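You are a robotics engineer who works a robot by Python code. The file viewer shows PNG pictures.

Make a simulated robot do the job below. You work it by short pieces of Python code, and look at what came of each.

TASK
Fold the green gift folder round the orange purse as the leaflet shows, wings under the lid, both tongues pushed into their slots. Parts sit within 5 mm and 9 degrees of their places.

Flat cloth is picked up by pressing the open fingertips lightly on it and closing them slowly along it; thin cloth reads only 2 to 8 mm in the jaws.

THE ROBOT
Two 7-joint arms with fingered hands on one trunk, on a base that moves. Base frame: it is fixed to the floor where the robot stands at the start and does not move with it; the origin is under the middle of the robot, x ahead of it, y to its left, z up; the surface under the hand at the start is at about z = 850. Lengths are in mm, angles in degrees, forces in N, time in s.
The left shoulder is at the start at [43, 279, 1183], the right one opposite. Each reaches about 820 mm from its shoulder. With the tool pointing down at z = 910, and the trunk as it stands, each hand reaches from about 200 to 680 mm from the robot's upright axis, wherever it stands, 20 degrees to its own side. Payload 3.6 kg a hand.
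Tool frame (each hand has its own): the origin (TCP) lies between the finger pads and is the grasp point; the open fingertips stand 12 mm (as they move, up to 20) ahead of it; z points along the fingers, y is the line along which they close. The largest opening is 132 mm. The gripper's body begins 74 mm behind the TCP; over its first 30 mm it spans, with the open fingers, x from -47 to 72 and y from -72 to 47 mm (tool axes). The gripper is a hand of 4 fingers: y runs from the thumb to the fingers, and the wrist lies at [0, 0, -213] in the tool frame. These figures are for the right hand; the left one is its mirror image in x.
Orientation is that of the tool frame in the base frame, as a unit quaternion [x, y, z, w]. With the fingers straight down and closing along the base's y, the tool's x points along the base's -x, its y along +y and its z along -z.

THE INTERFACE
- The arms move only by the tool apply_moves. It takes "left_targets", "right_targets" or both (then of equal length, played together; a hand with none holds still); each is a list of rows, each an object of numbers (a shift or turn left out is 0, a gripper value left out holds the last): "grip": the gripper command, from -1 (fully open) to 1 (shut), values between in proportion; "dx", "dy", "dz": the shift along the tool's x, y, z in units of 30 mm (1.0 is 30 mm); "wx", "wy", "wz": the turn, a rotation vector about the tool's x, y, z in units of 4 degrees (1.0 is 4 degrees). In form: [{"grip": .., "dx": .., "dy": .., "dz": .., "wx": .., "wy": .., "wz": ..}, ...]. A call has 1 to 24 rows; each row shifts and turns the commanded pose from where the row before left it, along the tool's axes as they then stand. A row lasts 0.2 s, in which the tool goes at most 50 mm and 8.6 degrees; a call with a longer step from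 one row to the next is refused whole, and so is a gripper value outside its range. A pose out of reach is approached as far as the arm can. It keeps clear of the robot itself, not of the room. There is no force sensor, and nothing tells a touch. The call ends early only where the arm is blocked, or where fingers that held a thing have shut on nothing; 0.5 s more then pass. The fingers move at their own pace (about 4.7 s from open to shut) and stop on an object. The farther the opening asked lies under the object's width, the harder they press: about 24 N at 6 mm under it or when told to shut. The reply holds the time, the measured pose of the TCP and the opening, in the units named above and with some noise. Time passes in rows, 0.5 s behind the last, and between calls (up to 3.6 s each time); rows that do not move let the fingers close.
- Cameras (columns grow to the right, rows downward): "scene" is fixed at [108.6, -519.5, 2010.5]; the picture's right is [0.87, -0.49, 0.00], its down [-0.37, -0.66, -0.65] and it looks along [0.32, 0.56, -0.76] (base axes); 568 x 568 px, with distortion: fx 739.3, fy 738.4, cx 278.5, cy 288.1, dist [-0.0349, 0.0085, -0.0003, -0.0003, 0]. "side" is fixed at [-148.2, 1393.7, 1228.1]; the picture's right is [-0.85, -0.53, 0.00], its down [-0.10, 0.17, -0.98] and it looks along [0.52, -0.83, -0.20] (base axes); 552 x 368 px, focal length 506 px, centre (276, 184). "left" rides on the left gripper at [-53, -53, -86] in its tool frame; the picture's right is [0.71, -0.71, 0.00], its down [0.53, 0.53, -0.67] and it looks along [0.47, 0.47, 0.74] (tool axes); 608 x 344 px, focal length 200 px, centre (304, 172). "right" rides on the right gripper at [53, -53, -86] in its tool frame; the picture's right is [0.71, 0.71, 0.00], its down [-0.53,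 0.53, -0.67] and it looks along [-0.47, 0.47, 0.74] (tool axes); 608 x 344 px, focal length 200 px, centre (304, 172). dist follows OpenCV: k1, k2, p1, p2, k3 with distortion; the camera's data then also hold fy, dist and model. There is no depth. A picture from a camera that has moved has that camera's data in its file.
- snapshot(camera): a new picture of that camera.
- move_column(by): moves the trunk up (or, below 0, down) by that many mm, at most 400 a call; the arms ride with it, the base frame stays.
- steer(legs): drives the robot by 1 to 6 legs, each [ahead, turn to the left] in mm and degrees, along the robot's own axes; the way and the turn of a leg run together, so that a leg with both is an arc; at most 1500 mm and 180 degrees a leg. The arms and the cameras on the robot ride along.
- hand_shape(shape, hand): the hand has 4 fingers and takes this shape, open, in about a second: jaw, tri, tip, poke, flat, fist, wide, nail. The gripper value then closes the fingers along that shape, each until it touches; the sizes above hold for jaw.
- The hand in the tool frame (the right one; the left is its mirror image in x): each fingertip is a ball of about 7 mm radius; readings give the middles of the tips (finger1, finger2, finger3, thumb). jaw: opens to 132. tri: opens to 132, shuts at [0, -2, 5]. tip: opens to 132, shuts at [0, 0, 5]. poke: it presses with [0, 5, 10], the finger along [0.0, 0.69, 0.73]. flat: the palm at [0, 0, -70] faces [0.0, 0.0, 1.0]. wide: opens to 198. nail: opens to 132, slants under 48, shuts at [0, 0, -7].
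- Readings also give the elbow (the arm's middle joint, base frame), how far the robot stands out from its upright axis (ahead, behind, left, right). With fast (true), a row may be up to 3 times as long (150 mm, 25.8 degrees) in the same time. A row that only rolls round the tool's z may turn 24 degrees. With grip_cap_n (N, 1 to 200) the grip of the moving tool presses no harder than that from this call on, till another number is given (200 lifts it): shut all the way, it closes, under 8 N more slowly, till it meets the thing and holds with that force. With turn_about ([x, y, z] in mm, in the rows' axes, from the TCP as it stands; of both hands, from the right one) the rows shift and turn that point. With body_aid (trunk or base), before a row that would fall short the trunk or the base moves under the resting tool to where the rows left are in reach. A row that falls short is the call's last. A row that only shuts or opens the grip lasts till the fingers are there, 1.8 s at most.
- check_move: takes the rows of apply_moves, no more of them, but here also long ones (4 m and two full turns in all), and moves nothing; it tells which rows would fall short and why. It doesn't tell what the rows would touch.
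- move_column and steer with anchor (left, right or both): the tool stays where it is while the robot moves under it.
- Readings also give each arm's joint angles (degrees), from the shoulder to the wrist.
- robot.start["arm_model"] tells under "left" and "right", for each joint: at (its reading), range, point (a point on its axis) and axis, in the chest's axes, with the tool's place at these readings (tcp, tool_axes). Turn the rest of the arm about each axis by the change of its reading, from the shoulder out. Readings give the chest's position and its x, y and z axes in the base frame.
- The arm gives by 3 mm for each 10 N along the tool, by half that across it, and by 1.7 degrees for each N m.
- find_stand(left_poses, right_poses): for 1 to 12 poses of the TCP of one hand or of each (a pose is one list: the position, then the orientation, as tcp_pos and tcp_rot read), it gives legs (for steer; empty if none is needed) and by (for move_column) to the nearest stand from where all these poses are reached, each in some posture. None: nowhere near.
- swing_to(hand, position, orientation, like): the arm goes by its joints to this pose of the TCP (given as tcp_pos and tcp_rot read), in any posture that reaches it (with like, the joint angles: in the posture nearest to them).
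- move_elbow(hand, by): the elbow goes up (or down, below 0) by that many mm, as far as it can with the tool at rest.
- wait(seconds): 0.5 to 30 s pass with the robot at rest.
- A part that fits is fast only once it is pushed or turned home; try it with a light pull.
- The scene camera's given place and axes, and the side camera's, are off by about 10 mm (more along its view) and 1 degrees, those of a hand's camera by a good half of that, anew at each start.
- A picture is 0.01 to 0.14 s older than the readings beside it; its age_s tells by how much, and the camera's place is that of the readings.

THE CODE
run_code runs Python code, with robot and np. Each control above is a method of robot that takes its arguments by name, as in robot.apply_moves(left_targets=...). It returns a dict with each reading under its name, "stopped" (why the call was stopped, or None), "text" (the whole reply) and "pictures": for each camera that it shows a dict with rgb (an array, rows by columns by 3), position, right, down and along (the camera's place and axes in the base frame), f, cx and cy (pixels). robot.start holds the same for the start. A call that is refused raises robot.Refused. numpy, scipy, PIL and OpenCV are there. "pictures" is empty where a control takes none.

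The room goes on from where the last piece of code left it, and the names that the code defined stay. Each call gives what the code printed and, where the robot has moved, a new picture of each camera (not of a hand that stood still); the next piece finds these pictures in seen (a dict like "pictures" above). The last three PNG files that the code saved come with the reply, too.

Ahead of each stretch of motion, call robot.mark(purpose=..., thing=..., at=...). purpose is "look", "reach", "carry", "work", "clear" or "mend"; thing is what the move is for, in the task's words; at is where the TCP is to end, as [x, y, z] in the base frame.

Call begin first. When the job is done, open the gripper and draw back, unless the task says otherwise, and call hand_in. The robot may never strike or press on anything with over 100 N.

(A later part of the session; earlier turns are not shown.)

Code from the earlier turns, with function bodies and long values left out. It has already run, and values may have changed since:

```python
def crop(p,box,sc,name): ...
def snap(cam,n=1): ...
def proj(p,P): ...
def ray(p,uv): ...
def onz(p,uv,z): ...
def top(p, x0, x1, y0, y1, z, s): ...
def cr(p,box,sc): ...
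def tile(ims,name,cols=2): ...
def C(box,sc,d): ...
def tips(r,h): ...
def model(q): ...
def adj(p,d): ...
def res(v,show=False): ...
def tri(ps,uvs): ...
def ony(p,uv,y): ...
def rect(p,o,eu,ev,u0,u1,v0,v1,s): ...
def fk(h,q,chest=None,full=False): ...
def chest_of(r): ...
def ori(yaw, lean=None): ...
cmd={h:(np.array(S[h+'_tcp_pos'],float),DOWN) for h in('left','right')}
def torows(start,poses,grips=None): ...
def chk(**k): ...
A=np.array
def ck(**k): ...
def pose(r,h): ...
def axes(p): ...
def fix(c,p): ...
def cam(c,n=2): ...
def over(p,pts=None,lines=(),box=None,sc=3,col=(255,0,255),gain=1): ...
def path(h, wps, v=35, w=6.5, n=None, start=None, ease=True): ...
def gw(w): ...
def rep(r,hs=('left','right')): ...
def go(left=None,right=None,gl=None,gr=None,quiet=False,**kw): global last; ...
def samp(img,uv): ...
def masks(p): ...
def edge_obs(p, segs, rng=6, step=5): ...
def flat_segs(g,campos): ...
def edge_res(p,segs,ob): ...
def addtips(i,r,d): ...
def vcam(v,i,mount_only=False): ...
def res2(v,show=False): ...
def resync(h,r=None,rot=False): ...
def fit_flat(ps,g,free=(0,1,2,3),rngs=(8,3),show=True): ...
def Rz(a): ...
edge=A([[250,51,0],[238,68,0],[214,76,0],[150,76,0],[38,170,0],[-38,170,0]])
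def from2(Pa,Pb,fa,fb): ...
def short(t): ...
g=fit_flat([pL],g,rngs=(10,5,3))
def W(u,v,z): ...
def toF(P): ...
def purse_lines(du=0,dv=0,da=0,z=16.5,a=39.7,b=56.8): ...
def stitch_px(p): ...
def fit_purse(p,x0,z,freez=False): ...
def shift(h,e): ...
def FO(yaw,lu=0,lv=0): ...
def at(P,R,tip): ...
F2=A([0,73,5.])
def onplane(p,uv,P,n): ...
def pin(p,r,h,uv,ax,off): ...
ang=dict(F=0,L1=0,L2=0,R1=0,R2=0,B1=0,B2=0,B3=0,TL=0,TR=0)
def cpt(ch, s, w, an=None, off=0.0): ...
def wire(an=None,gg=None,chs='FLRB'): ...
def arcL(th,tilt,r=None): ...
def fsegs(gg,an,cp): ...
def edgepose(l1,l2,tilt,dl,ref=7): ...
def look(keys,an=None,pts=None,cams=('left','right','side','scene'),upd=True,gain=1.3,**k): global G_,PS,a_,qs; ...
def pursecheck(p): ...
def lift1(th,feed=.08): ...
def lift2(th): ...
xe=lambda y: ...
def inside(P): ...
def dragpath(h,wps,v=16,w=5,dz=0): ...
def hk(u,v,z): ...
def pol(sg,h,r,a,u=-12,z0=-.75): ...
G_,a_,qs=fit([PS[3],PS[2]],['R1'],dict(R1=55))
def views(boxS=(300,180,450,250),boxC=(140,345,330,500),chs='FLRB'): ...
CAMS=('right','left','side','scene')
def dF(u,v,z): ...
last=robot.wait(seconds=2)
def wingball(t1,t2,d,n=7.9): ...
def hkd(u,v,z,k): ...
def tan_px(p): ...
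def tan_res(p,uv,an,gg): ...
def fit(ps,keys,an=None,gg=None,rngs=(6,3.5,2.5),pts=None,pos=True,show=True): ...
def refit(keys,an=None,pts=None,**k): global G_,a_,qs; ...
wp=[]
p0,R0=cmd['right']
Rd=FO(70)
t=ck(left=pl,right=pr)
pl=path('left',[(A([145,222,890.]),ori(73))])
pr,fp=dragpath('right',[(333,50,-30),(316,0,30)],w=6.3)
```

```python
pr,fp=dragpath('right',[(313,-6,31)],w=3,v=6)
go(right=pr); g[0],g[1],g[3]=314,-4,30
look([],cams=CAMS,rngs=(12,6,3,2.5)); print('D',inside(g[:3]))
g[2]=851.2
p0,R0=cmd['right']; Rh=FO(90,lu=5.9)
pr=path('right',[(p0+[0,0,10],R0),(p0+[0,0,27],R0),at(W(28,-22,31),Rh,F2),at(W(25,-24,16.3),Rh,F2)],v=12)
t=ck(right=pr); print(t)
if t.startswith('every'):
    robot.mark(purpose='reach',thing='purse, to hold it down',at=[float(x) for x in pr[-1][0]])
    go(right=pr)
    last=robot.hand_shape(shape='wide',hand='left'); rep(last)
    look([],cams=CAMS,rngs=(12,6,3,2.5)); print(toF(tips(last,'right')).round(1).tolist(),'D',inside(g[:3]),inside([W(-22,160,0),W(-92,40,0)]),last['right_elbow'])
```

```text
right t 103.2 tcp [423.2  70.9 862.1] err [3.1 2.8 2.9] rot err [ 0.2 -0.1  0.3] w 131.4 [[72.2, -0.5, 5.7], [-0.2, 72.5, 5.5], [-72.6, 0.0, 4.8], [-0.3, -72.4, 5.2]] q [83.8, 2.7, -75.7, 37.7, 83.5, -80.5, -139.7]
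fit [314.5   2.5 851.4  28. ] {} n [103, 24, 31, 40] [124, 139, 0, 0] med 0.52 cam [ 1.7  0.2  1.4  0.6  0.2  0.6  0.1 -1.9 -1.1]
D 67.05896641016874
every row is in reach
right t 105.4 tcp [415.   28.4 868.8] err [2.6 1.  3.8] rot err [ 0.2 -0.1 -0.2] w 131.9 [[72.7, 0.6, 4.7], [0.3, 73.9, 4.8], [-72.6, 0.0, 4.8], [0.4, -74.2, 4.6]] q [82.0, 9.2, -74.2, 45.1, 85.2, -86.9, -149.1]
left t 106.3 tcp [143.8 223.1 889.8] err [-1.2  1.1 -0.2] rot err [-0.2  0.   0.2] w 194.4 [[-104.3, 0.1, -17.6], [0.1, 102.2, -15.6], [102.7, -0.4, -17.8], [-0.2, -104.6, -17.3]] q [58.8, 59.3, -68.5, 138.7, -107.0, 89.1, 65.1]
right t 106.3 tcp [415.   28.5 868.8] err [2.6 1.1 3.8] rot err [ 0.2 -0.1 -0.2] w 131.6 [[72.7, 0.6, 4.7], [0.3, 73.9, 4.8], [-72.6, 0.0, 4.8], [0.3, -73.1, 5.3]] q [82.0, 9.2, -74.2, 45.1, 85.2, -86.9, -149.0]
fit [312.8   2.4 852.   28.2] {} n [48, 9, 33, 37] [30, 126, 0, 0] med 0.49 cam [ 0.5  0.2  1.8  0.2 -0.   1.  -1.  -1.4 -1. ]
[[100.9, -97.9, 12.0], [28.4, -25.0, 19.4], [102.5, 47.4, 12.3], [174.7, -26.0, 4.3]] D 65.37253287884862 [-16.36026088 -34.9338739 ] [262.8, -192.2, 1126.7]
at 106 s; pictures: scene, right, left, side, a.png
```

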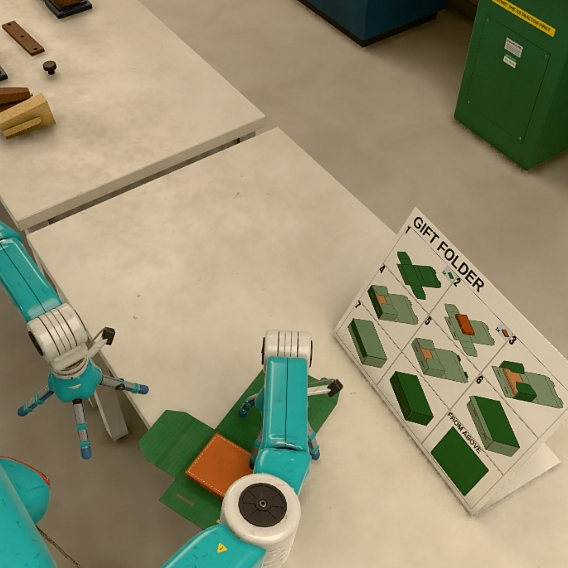

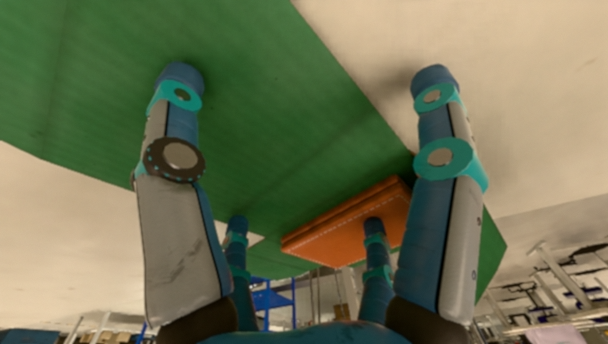

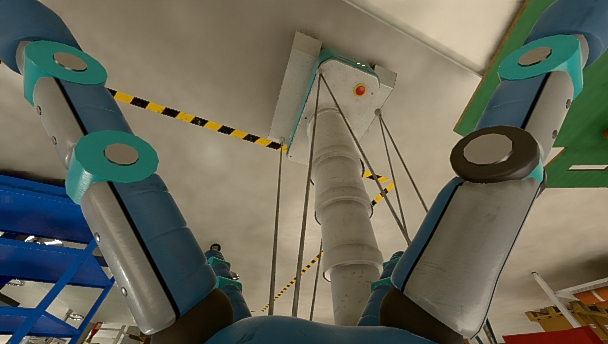

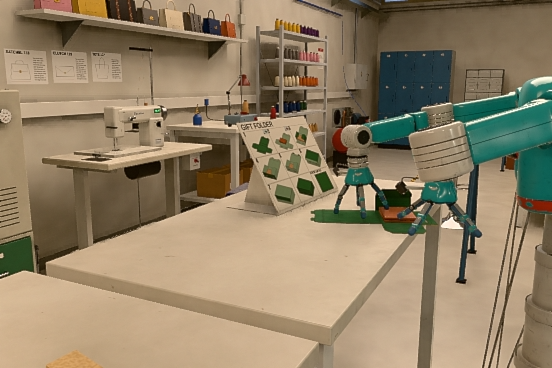

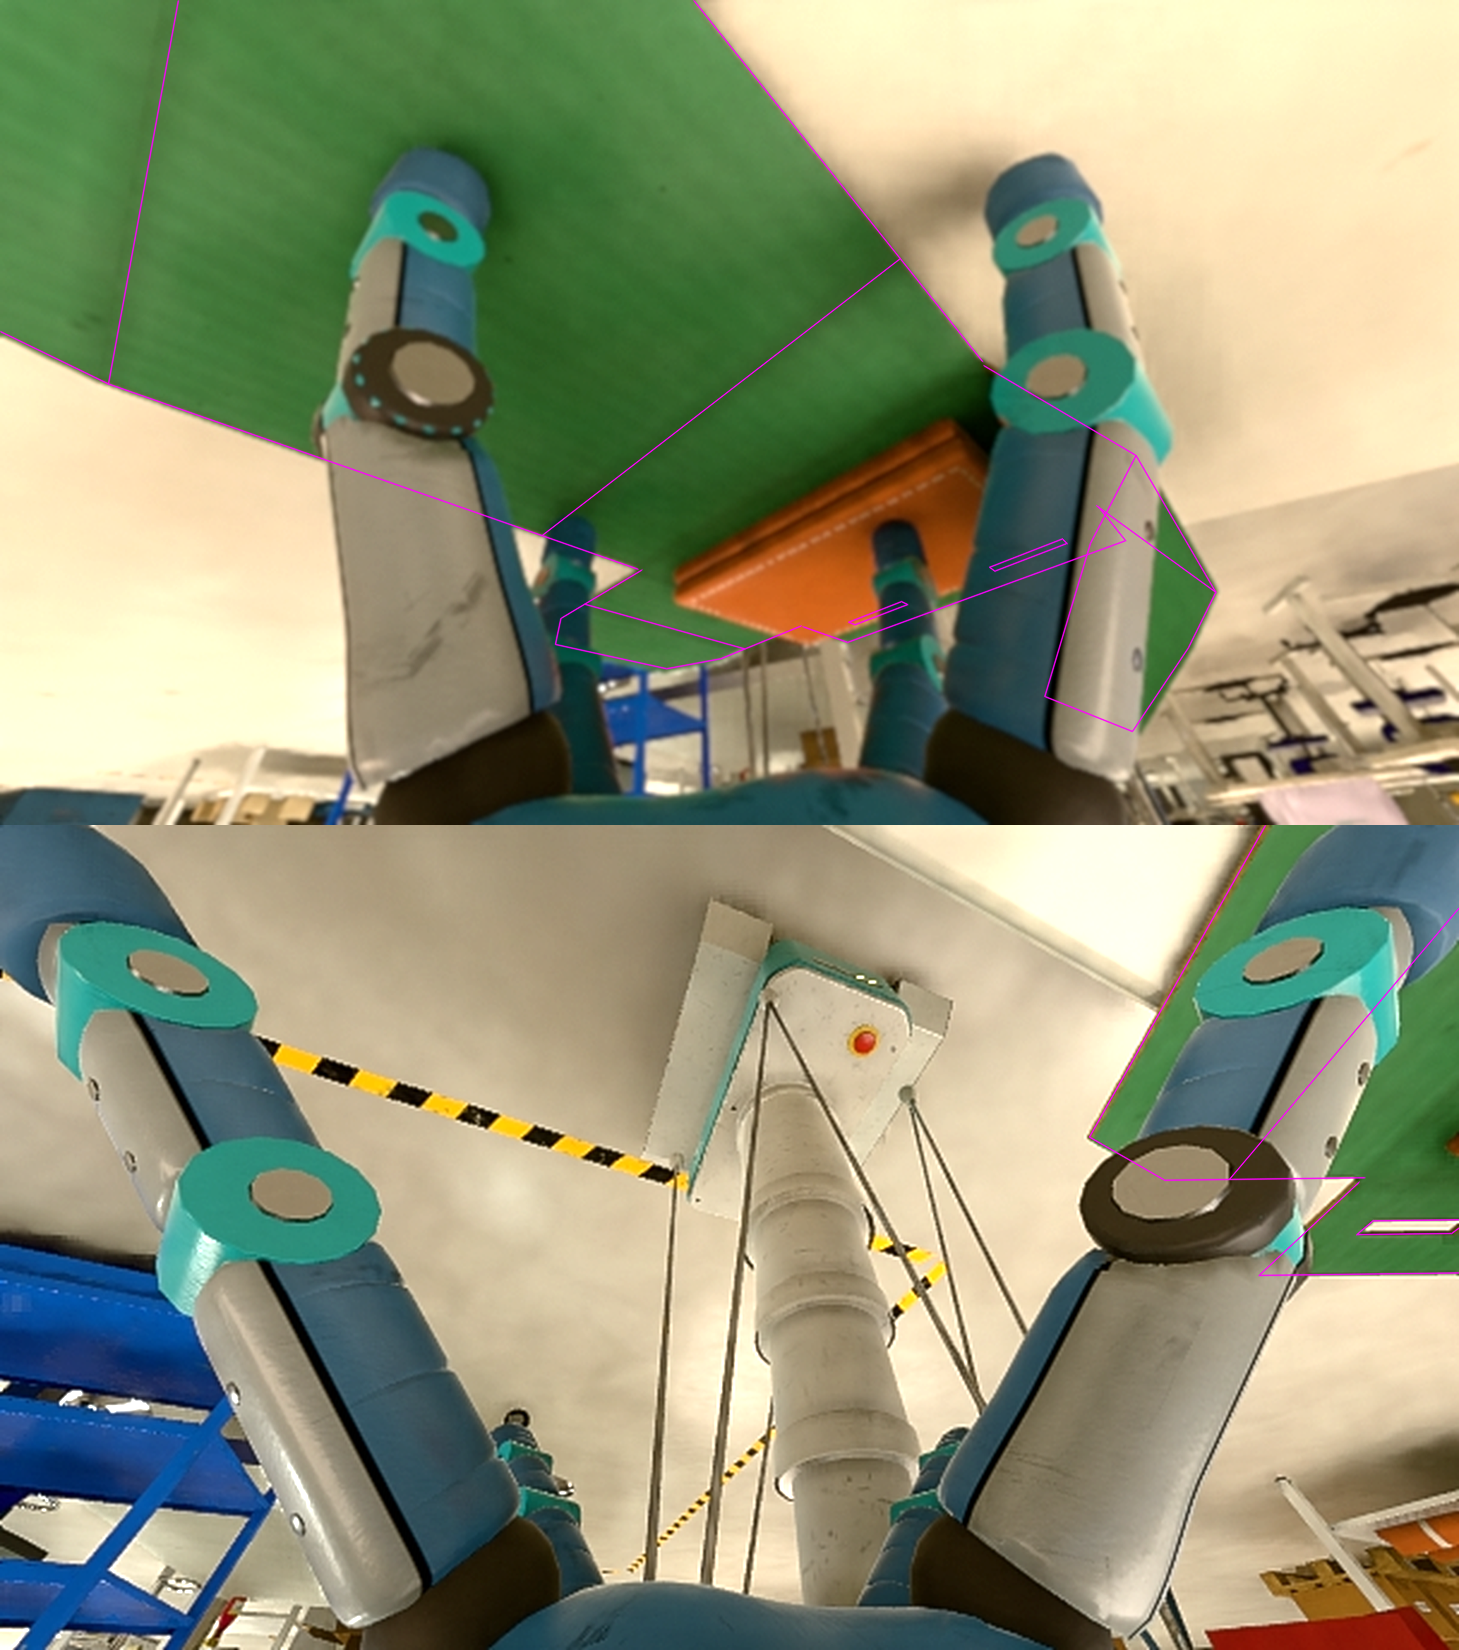

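```python
import inspect
print(g,ang)
print(cmd)
views((0,0,552,368),(0,0,568,568))
```

```text
[312.77509453   2.36820032 851.97877183  28.17322654   1.43379871  54.21158489  75.48320167  75.60321905  99.03575646 137.92599723 169.5185006   15.86263923 212.81063898
 238.62366076  67.82909687 250.33607986  51.          28.        ] {'F': 0, 'L1': 0, 'L2': 0, 'R1': 71.2, 'R2': 70, 'B1': 0, 'B2': 0, 'B3': 0, 'TL': 0, 'TR': 0}
{'left': (array([145., 222., 890.]), Rotation.from_matrix(array([[-0.2923717 , -0.95630476,  0.        ],
                            [-0.95630476,  0.2923717 ,  0.        ],
                            [-0.        ,  0.        , -1.        ]]))), 'right': (array([412.35892321,  27.39379925, 864.9696589 ]), Rotation.from_matrix(array([[ 0.46974269, -0.87812701, -0.0907456 ],
                            [-0.88280338, -0.46725438, -0.04828604],
                            [ 0.        ,  0.10279254, -0.99470282]])))}
at 106 s; pictures: b.png
```

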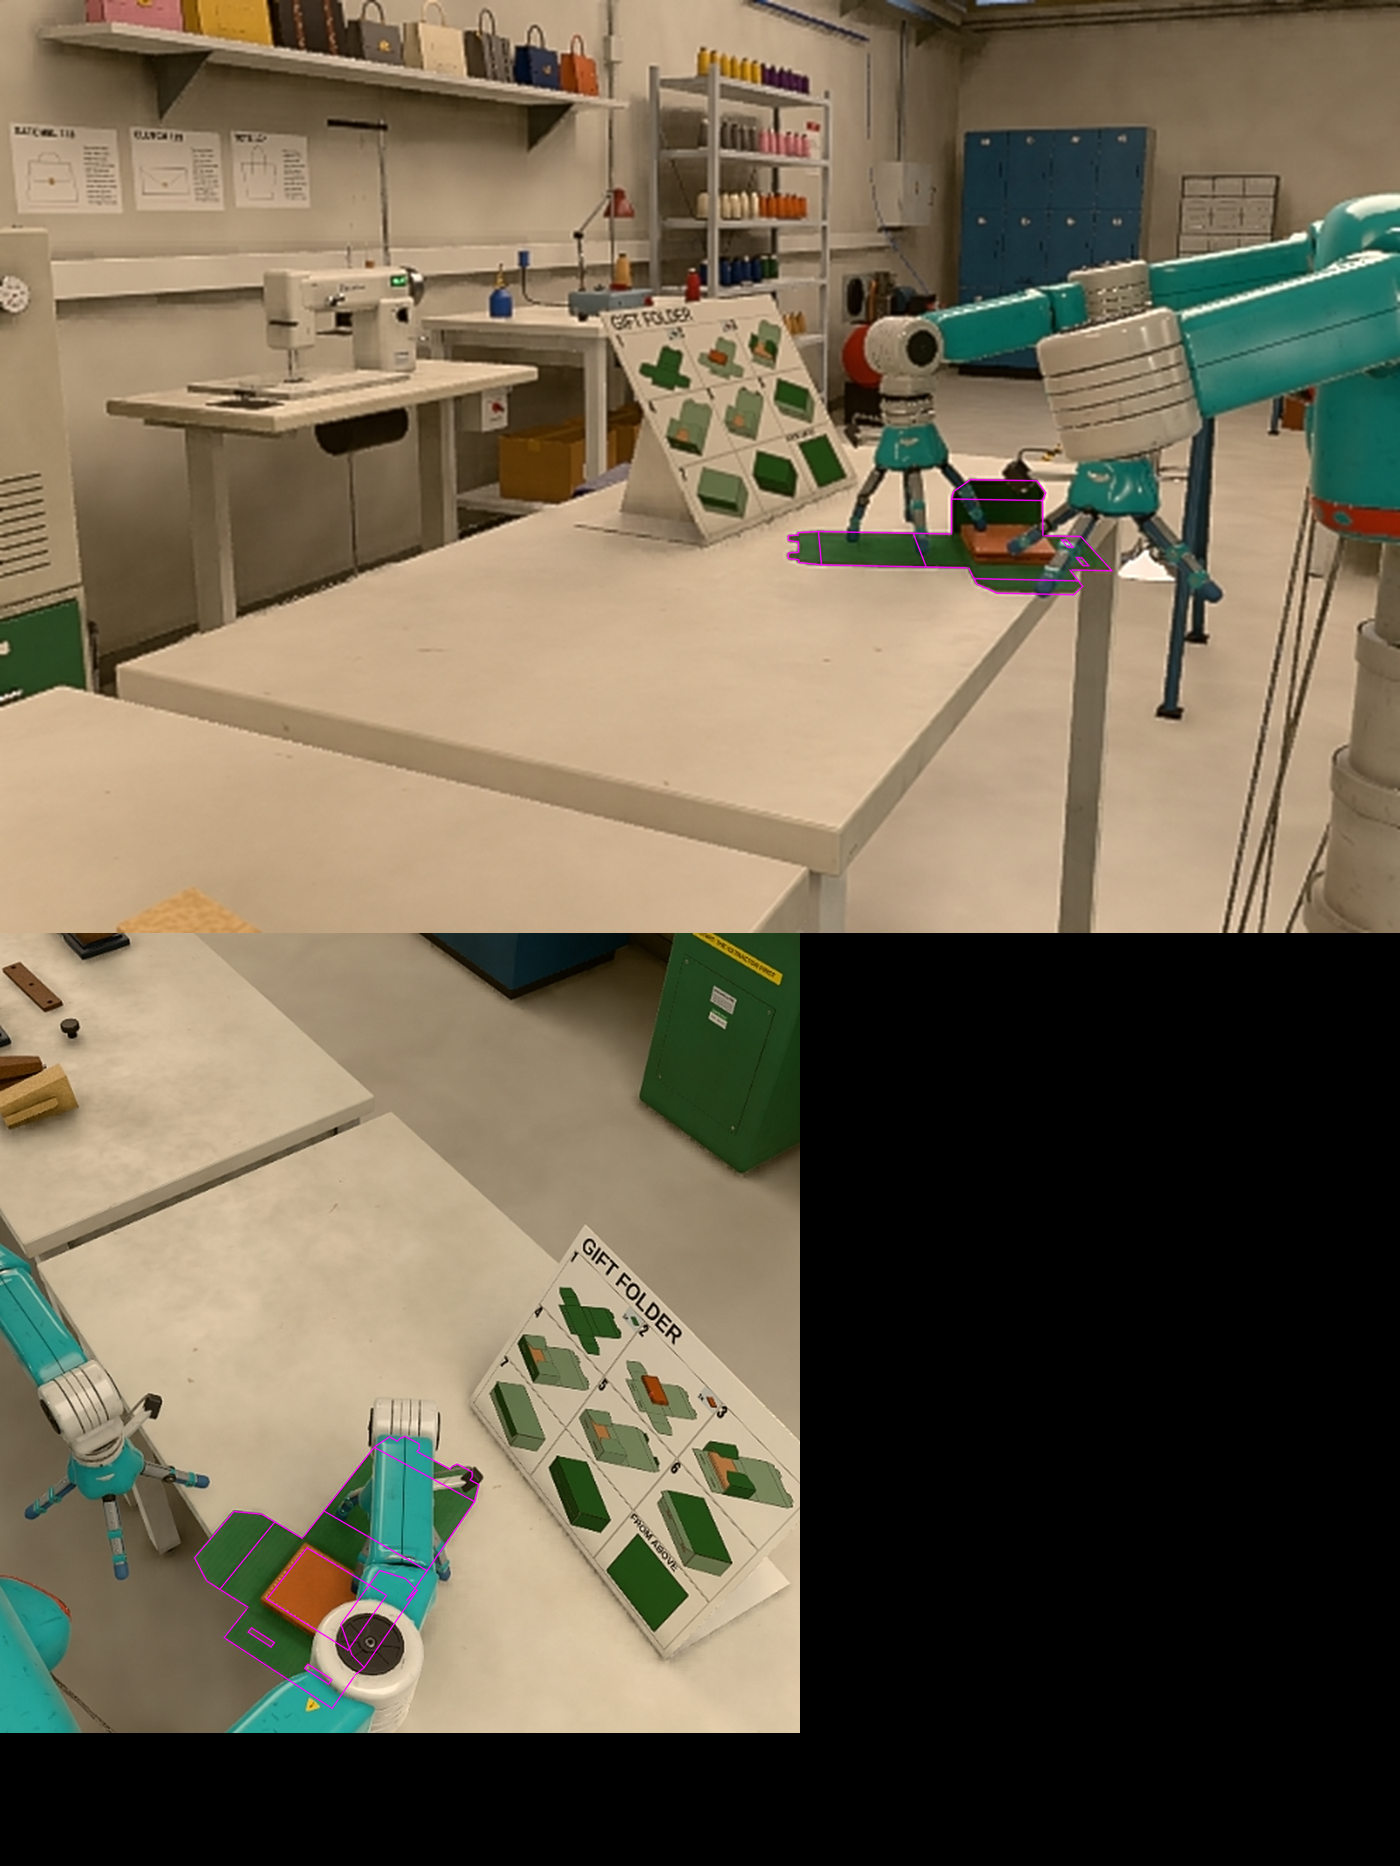

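```python
g[2]=851.2
Rk=ori(73); HK=A([0,-104.6,-17.3])
wp=[hk(-13,188,16),hk(-15,185,-12),hk(-18,174,-25),hk(-22,158,-26)]
for p,R in wp:
    b=p+R.apply(HK); print(p.round(1),b.round(1),round(inside(b),1))
P1=path('left',wp,v=16)
for p,R in P1:
    b=p+R.apply(HK); print(toF(b).round(1),round(inside(b),1))
print(ck(left=P1))
wp2=[hk(-23,154,-8),pol(1,75.2,77,12,-22),pol(1,75.2,75,30,-18)]
P2=path('left',wp2,v=12,start=P1[-1])
for p,R in P2:
    b=p+R.apply(HK); print(toF(b).round(1),round(inside(b),1))
print(ck(left=P1+P2))
```

```text
[112.5 192.5 849.9] [212.6 162.  867.2] -18.8
[112.2 189.  821.9] [212.2 158.4 839.2] -19.5
[114.7 177.8 808.9] [214.8 147.3 826.2] -18.0
[118.8 161.8 807.9] [218.8 131.3 825.2] -15.6
[ 20.9 196.9  52.2] 9.0
[ 10.1 194.8  46.1] -0.1
[ -0.7 192.5  37.6] -9.2
[ -9.2 190.2  27. ] -16.1
[-13.1 187.8  14.9] -18.8
[-14.1 186.5  -0.3] -19.3
[-15.3 184.3 -14.2] -19.5
[-17.6 175.5 -24.5] -18.3
[-20.  166.3 -25.8] -16.9
[-22. 158. -26.] -15.6
every row is in reach
[-22.5 156.4 -19.6] -15.5
[-23.  154.4 -10.4] -15.1
[-22.9 152.8   0.7] -14.4
[-22.2 151.1  12.4] -13.1
[-21.1 148.   22.8] -10.9
[-19.4 143.7  31.2] -7.7
[-18.  140.2  36.8] -5.0
every row is in reach
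at 106 s; pictures: scene, side
```

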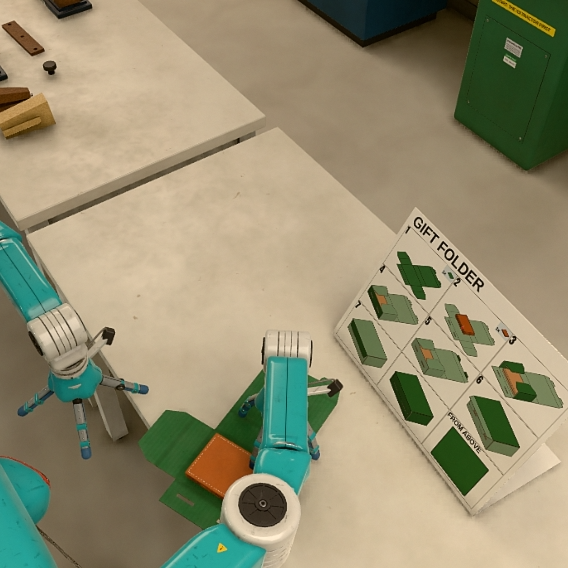

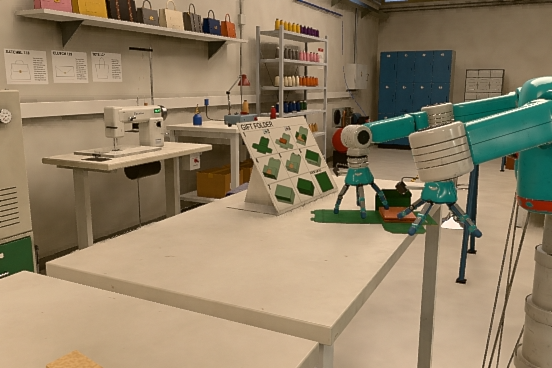

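```python
robot.mark(purpose='reach',thing='left wing of the gift folder',at=[float(x) for x in P1[-1][0]])
PR=path('right',[(cmd['right'][0]+[0,0,-1.3],cmd['right'][1])],n=len(P1))
go(left=P1,right=PR)
robot.mark(purpose='work',thing='left wing of the gift folder',at=[float(x) for x in P2[-1][0]])
go(left=P2)
print(toF(tips(last,'left')[3]).round(1))
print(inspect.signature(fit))
look(['L1','L2'],{'L1':30,'L2':12},cams=CAMS); views((300,170,470,250),(90,340,330,540))
```

```text
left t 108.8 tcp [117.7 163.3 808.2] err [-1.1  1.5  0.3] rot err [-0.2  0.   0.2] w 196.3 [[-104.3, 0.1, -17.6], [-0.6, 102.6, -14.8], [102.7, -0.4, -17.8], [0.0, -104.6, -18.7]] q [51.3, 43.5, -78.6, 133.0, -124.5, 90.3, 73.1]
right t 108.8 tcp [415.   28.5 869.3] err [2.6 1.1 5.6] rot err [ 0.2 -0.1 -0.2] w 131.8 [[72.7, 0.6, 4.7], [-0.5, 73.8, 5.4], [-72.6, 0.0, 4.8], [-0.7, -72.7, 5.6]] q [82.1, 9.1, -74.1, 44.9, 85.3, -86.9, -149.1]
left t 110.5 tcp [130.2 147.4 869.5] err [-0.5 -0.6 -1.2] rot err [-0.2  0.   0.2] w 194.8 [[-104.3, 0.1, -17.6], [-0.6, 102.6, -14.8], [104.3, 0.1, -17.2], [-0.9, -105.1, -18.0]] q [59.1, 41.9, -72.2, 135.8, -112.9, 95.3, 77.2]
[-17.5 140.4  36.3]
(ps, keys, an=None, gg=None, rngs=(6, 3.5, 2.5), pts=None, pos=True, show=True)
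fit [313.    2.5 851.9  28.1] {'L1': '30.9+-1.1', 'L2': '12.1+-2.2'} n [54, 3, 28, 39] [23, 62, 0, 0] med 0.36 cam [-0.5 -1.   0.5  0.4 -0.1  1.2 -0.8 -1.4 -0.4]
at 111 s; pictures: scene, left, side, a.png, b.png
```

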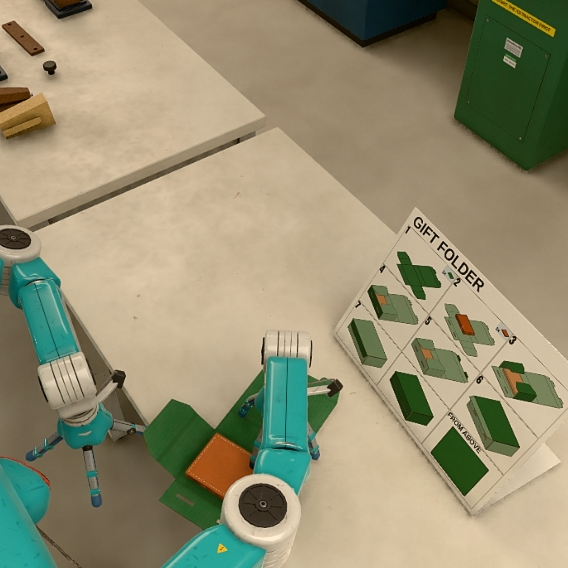

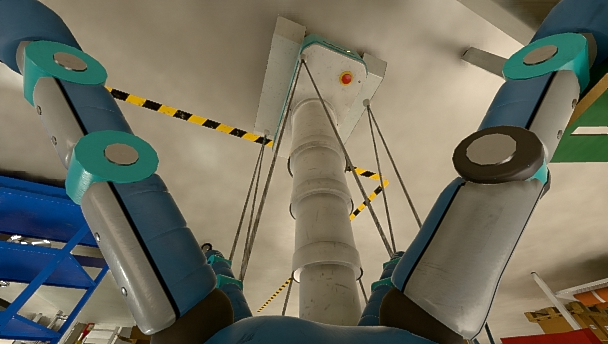

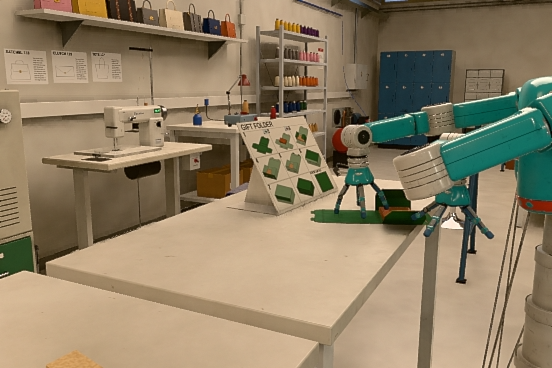

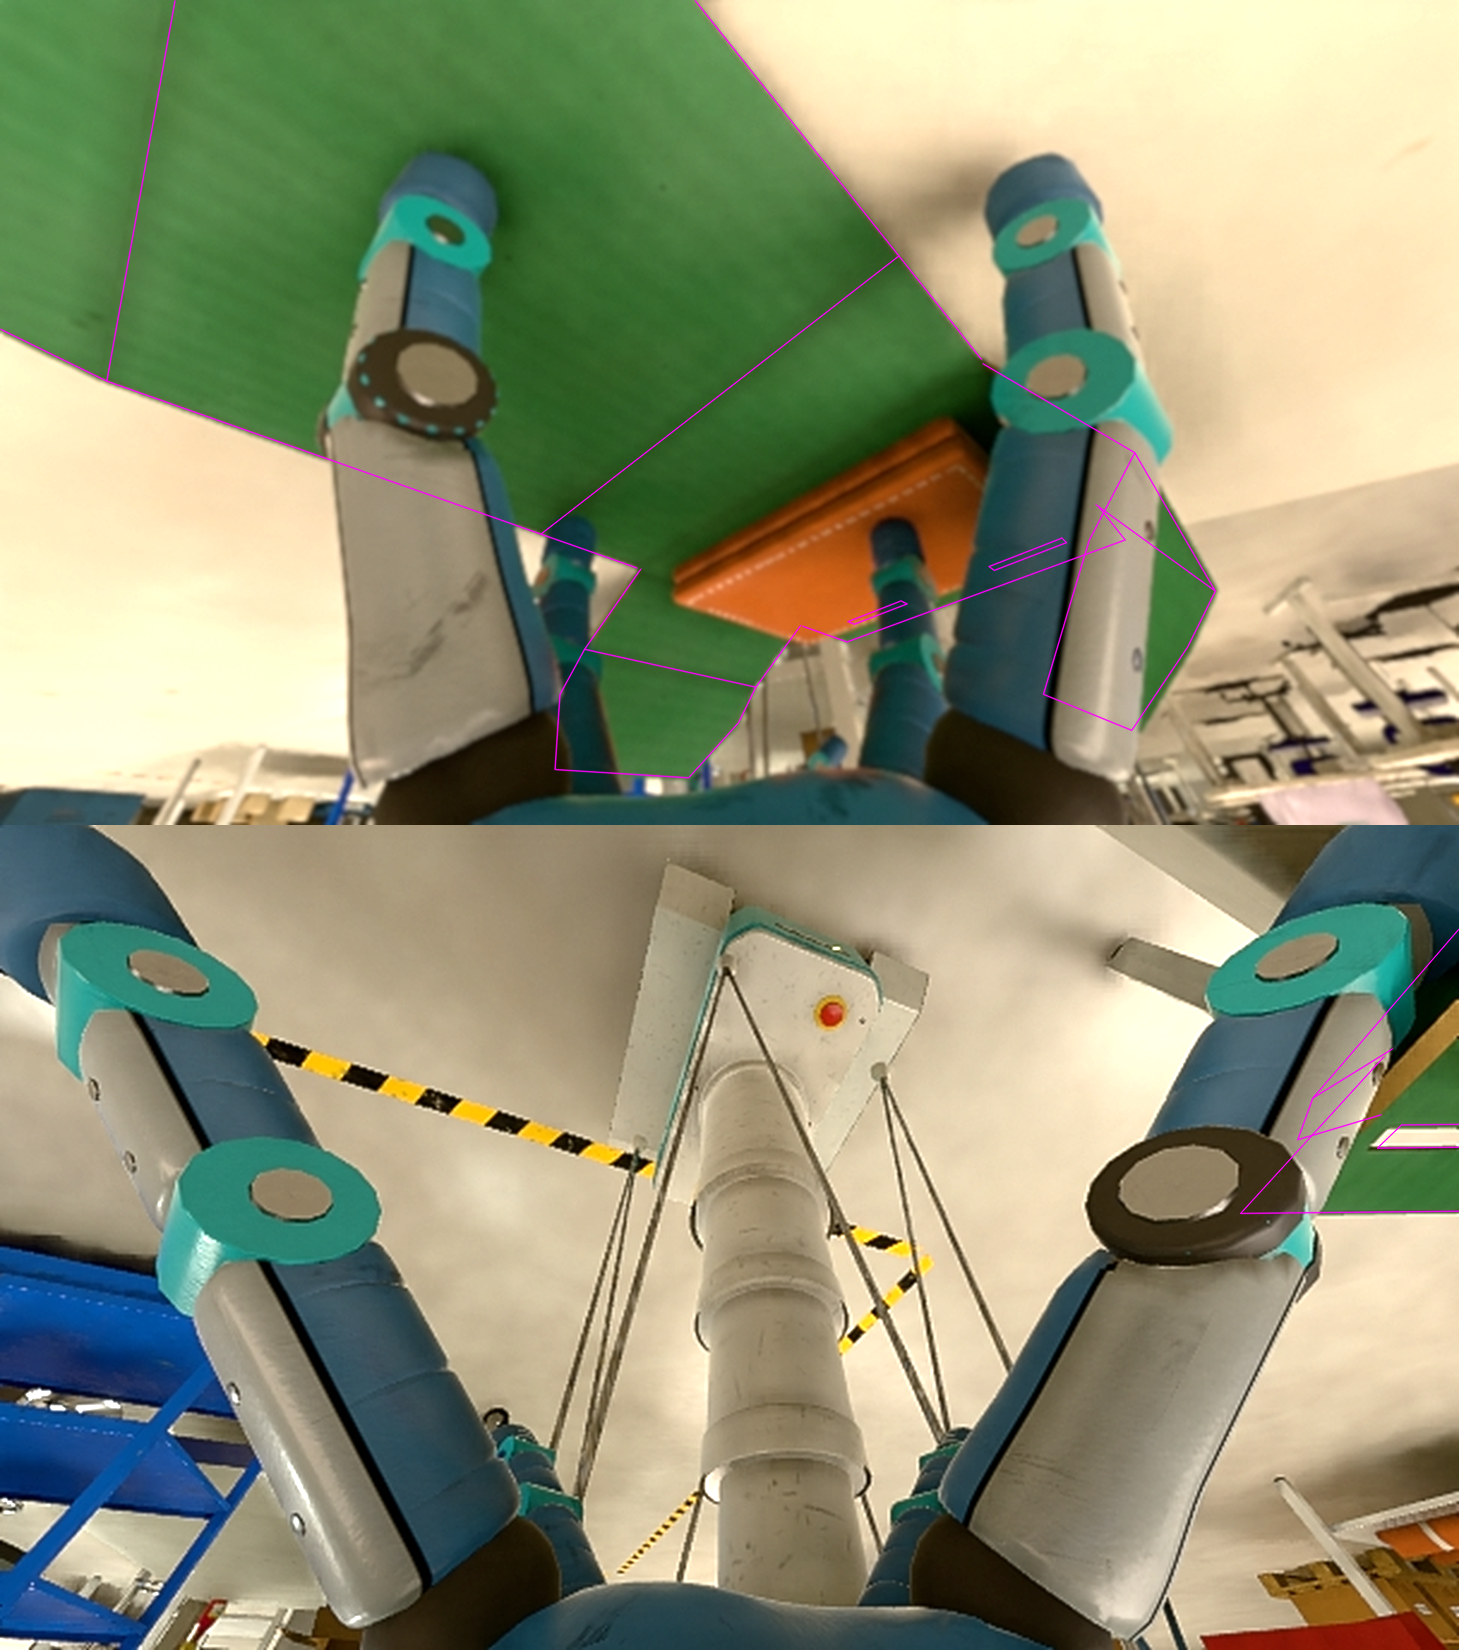

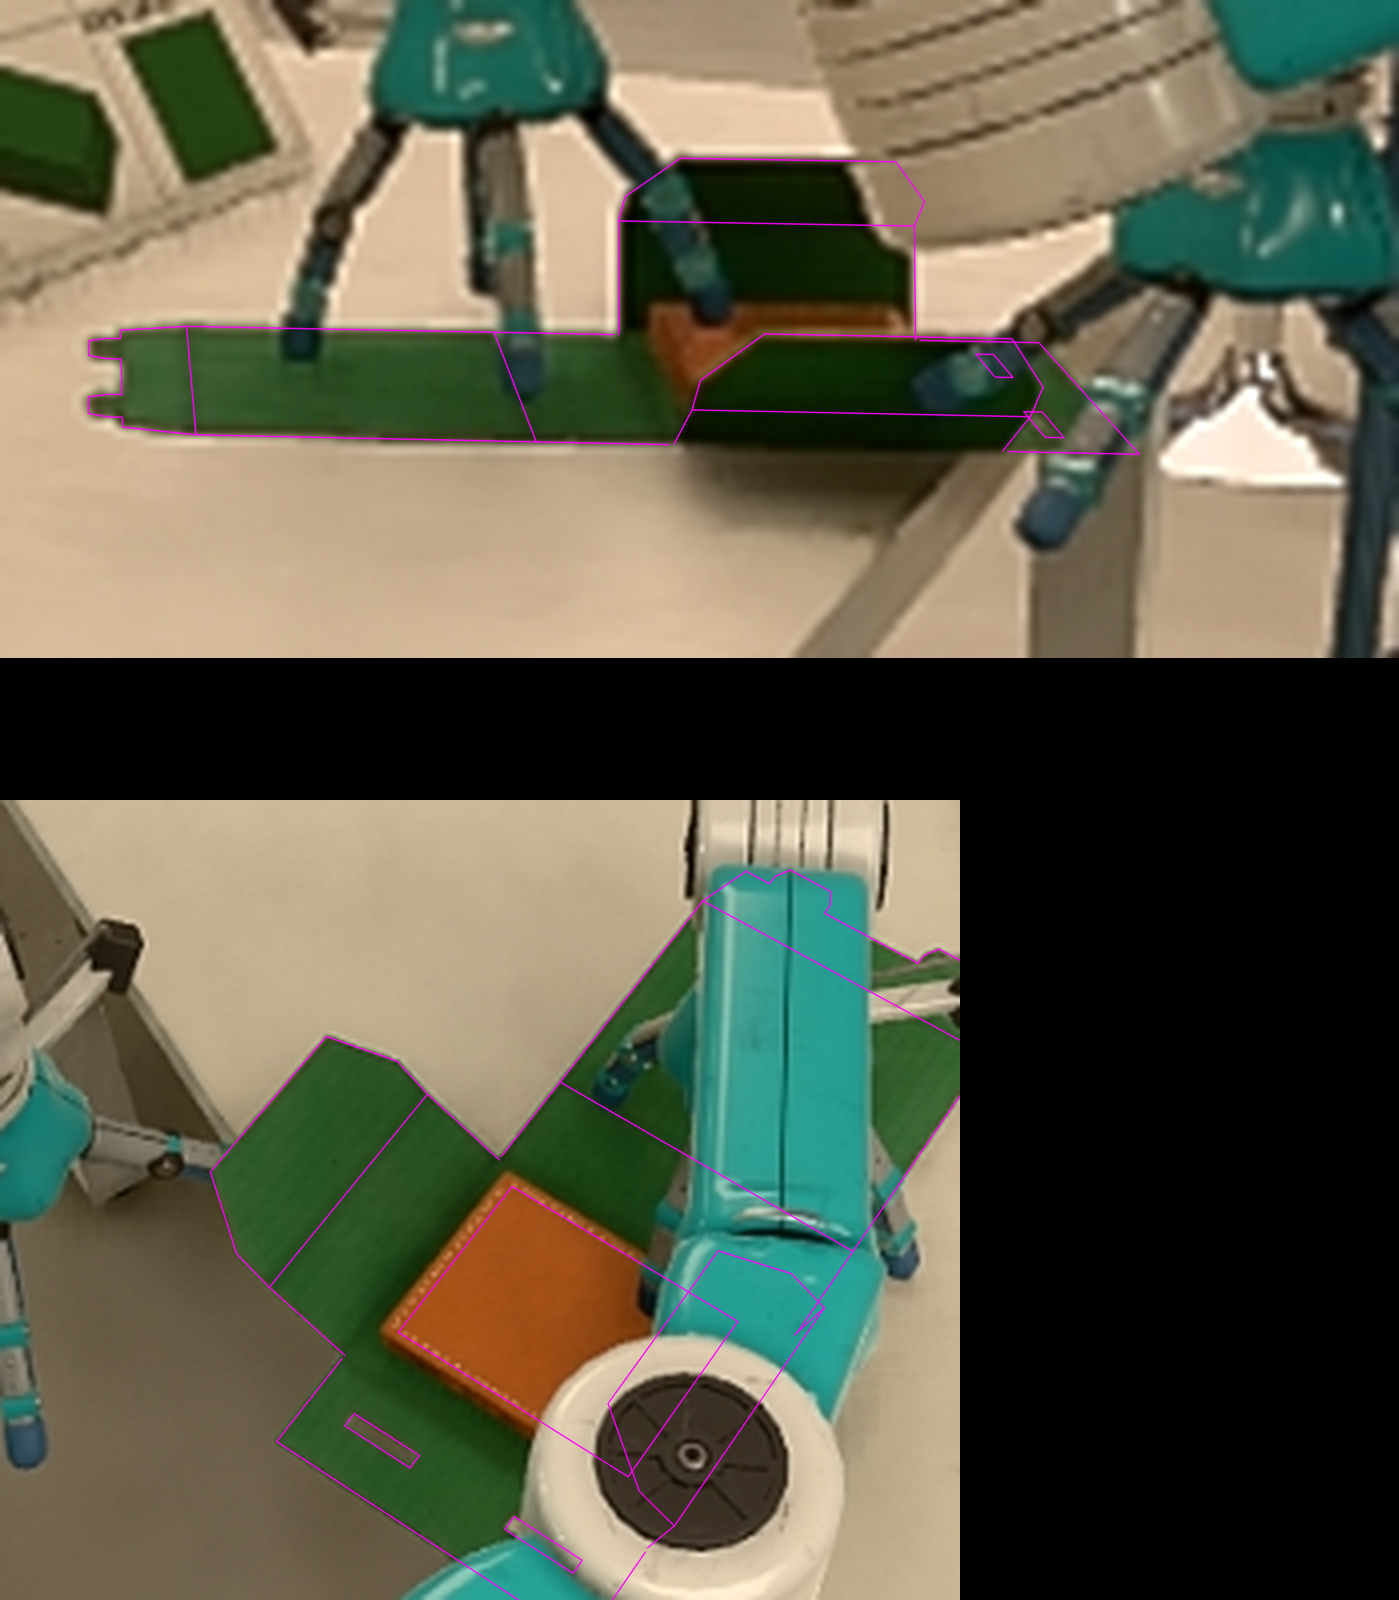

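```python
g[2]=851.2
def wb(t1,t2,d,u): 
    v,z=wingball(t1,t2,d); return hk(u,v,z)
wp=[wb(45,16,31,-13),wb(60,20,30,-10),wb(75,24,30,-8),wb(90,27,30,-8),wb(105,30,30,-8),wb(118,33,30,-8),wb(130,36,30,-8)]
P=path('left',wp,v=15)
t=ck(left=P); print(t,len(P))
assert t.startswith('every')
robot.mark(purpose='work',thing='left wall and wing of the gift folder',at=[float(x) for x in P[-1][0]])
go(left=P)
print(toF(tips(last,'left')[3]).round(1),wingball(130,36,30))
look(['L1','L2'],{'L1':128,'L2':36},cams=CAMS); views((300,170,470,250),(90,340,330,540))
```

```text
every row is in reach 12
left t 113.3 tcp [194.9  48.8 881.3] err [-1.3  1.2  0.7] rot err [-0.3 -0.1  0.2] w 196.7 [[-104.3, 0.1, -17.6], [0.5, 102.1, -15.4], [104.3, 0.1, -17.2], [-0.8, -105.2, -19.2]] q [68.1, 23.4, -71.4, 113.6, -109.4, 95.8, 75.2]
[-7.3 22.8 49.7] (np.float64(20.683837775279553), np.float64(46.729881938126965))
fit [313.3   0.6 850.8  28.3] {'L1': '123.5+-0.5', 'L2': '41.8+-1.0'} n [46, 20, 31, 25] [218, 128, 0, 0] med 0.54 cam [ 1.7 -1.1  1.3 -0.1 -0.1  0.6  0.4 -2.5 -1.3]
at 113 s; pictures: scene, left, side, a.png, b.png
```

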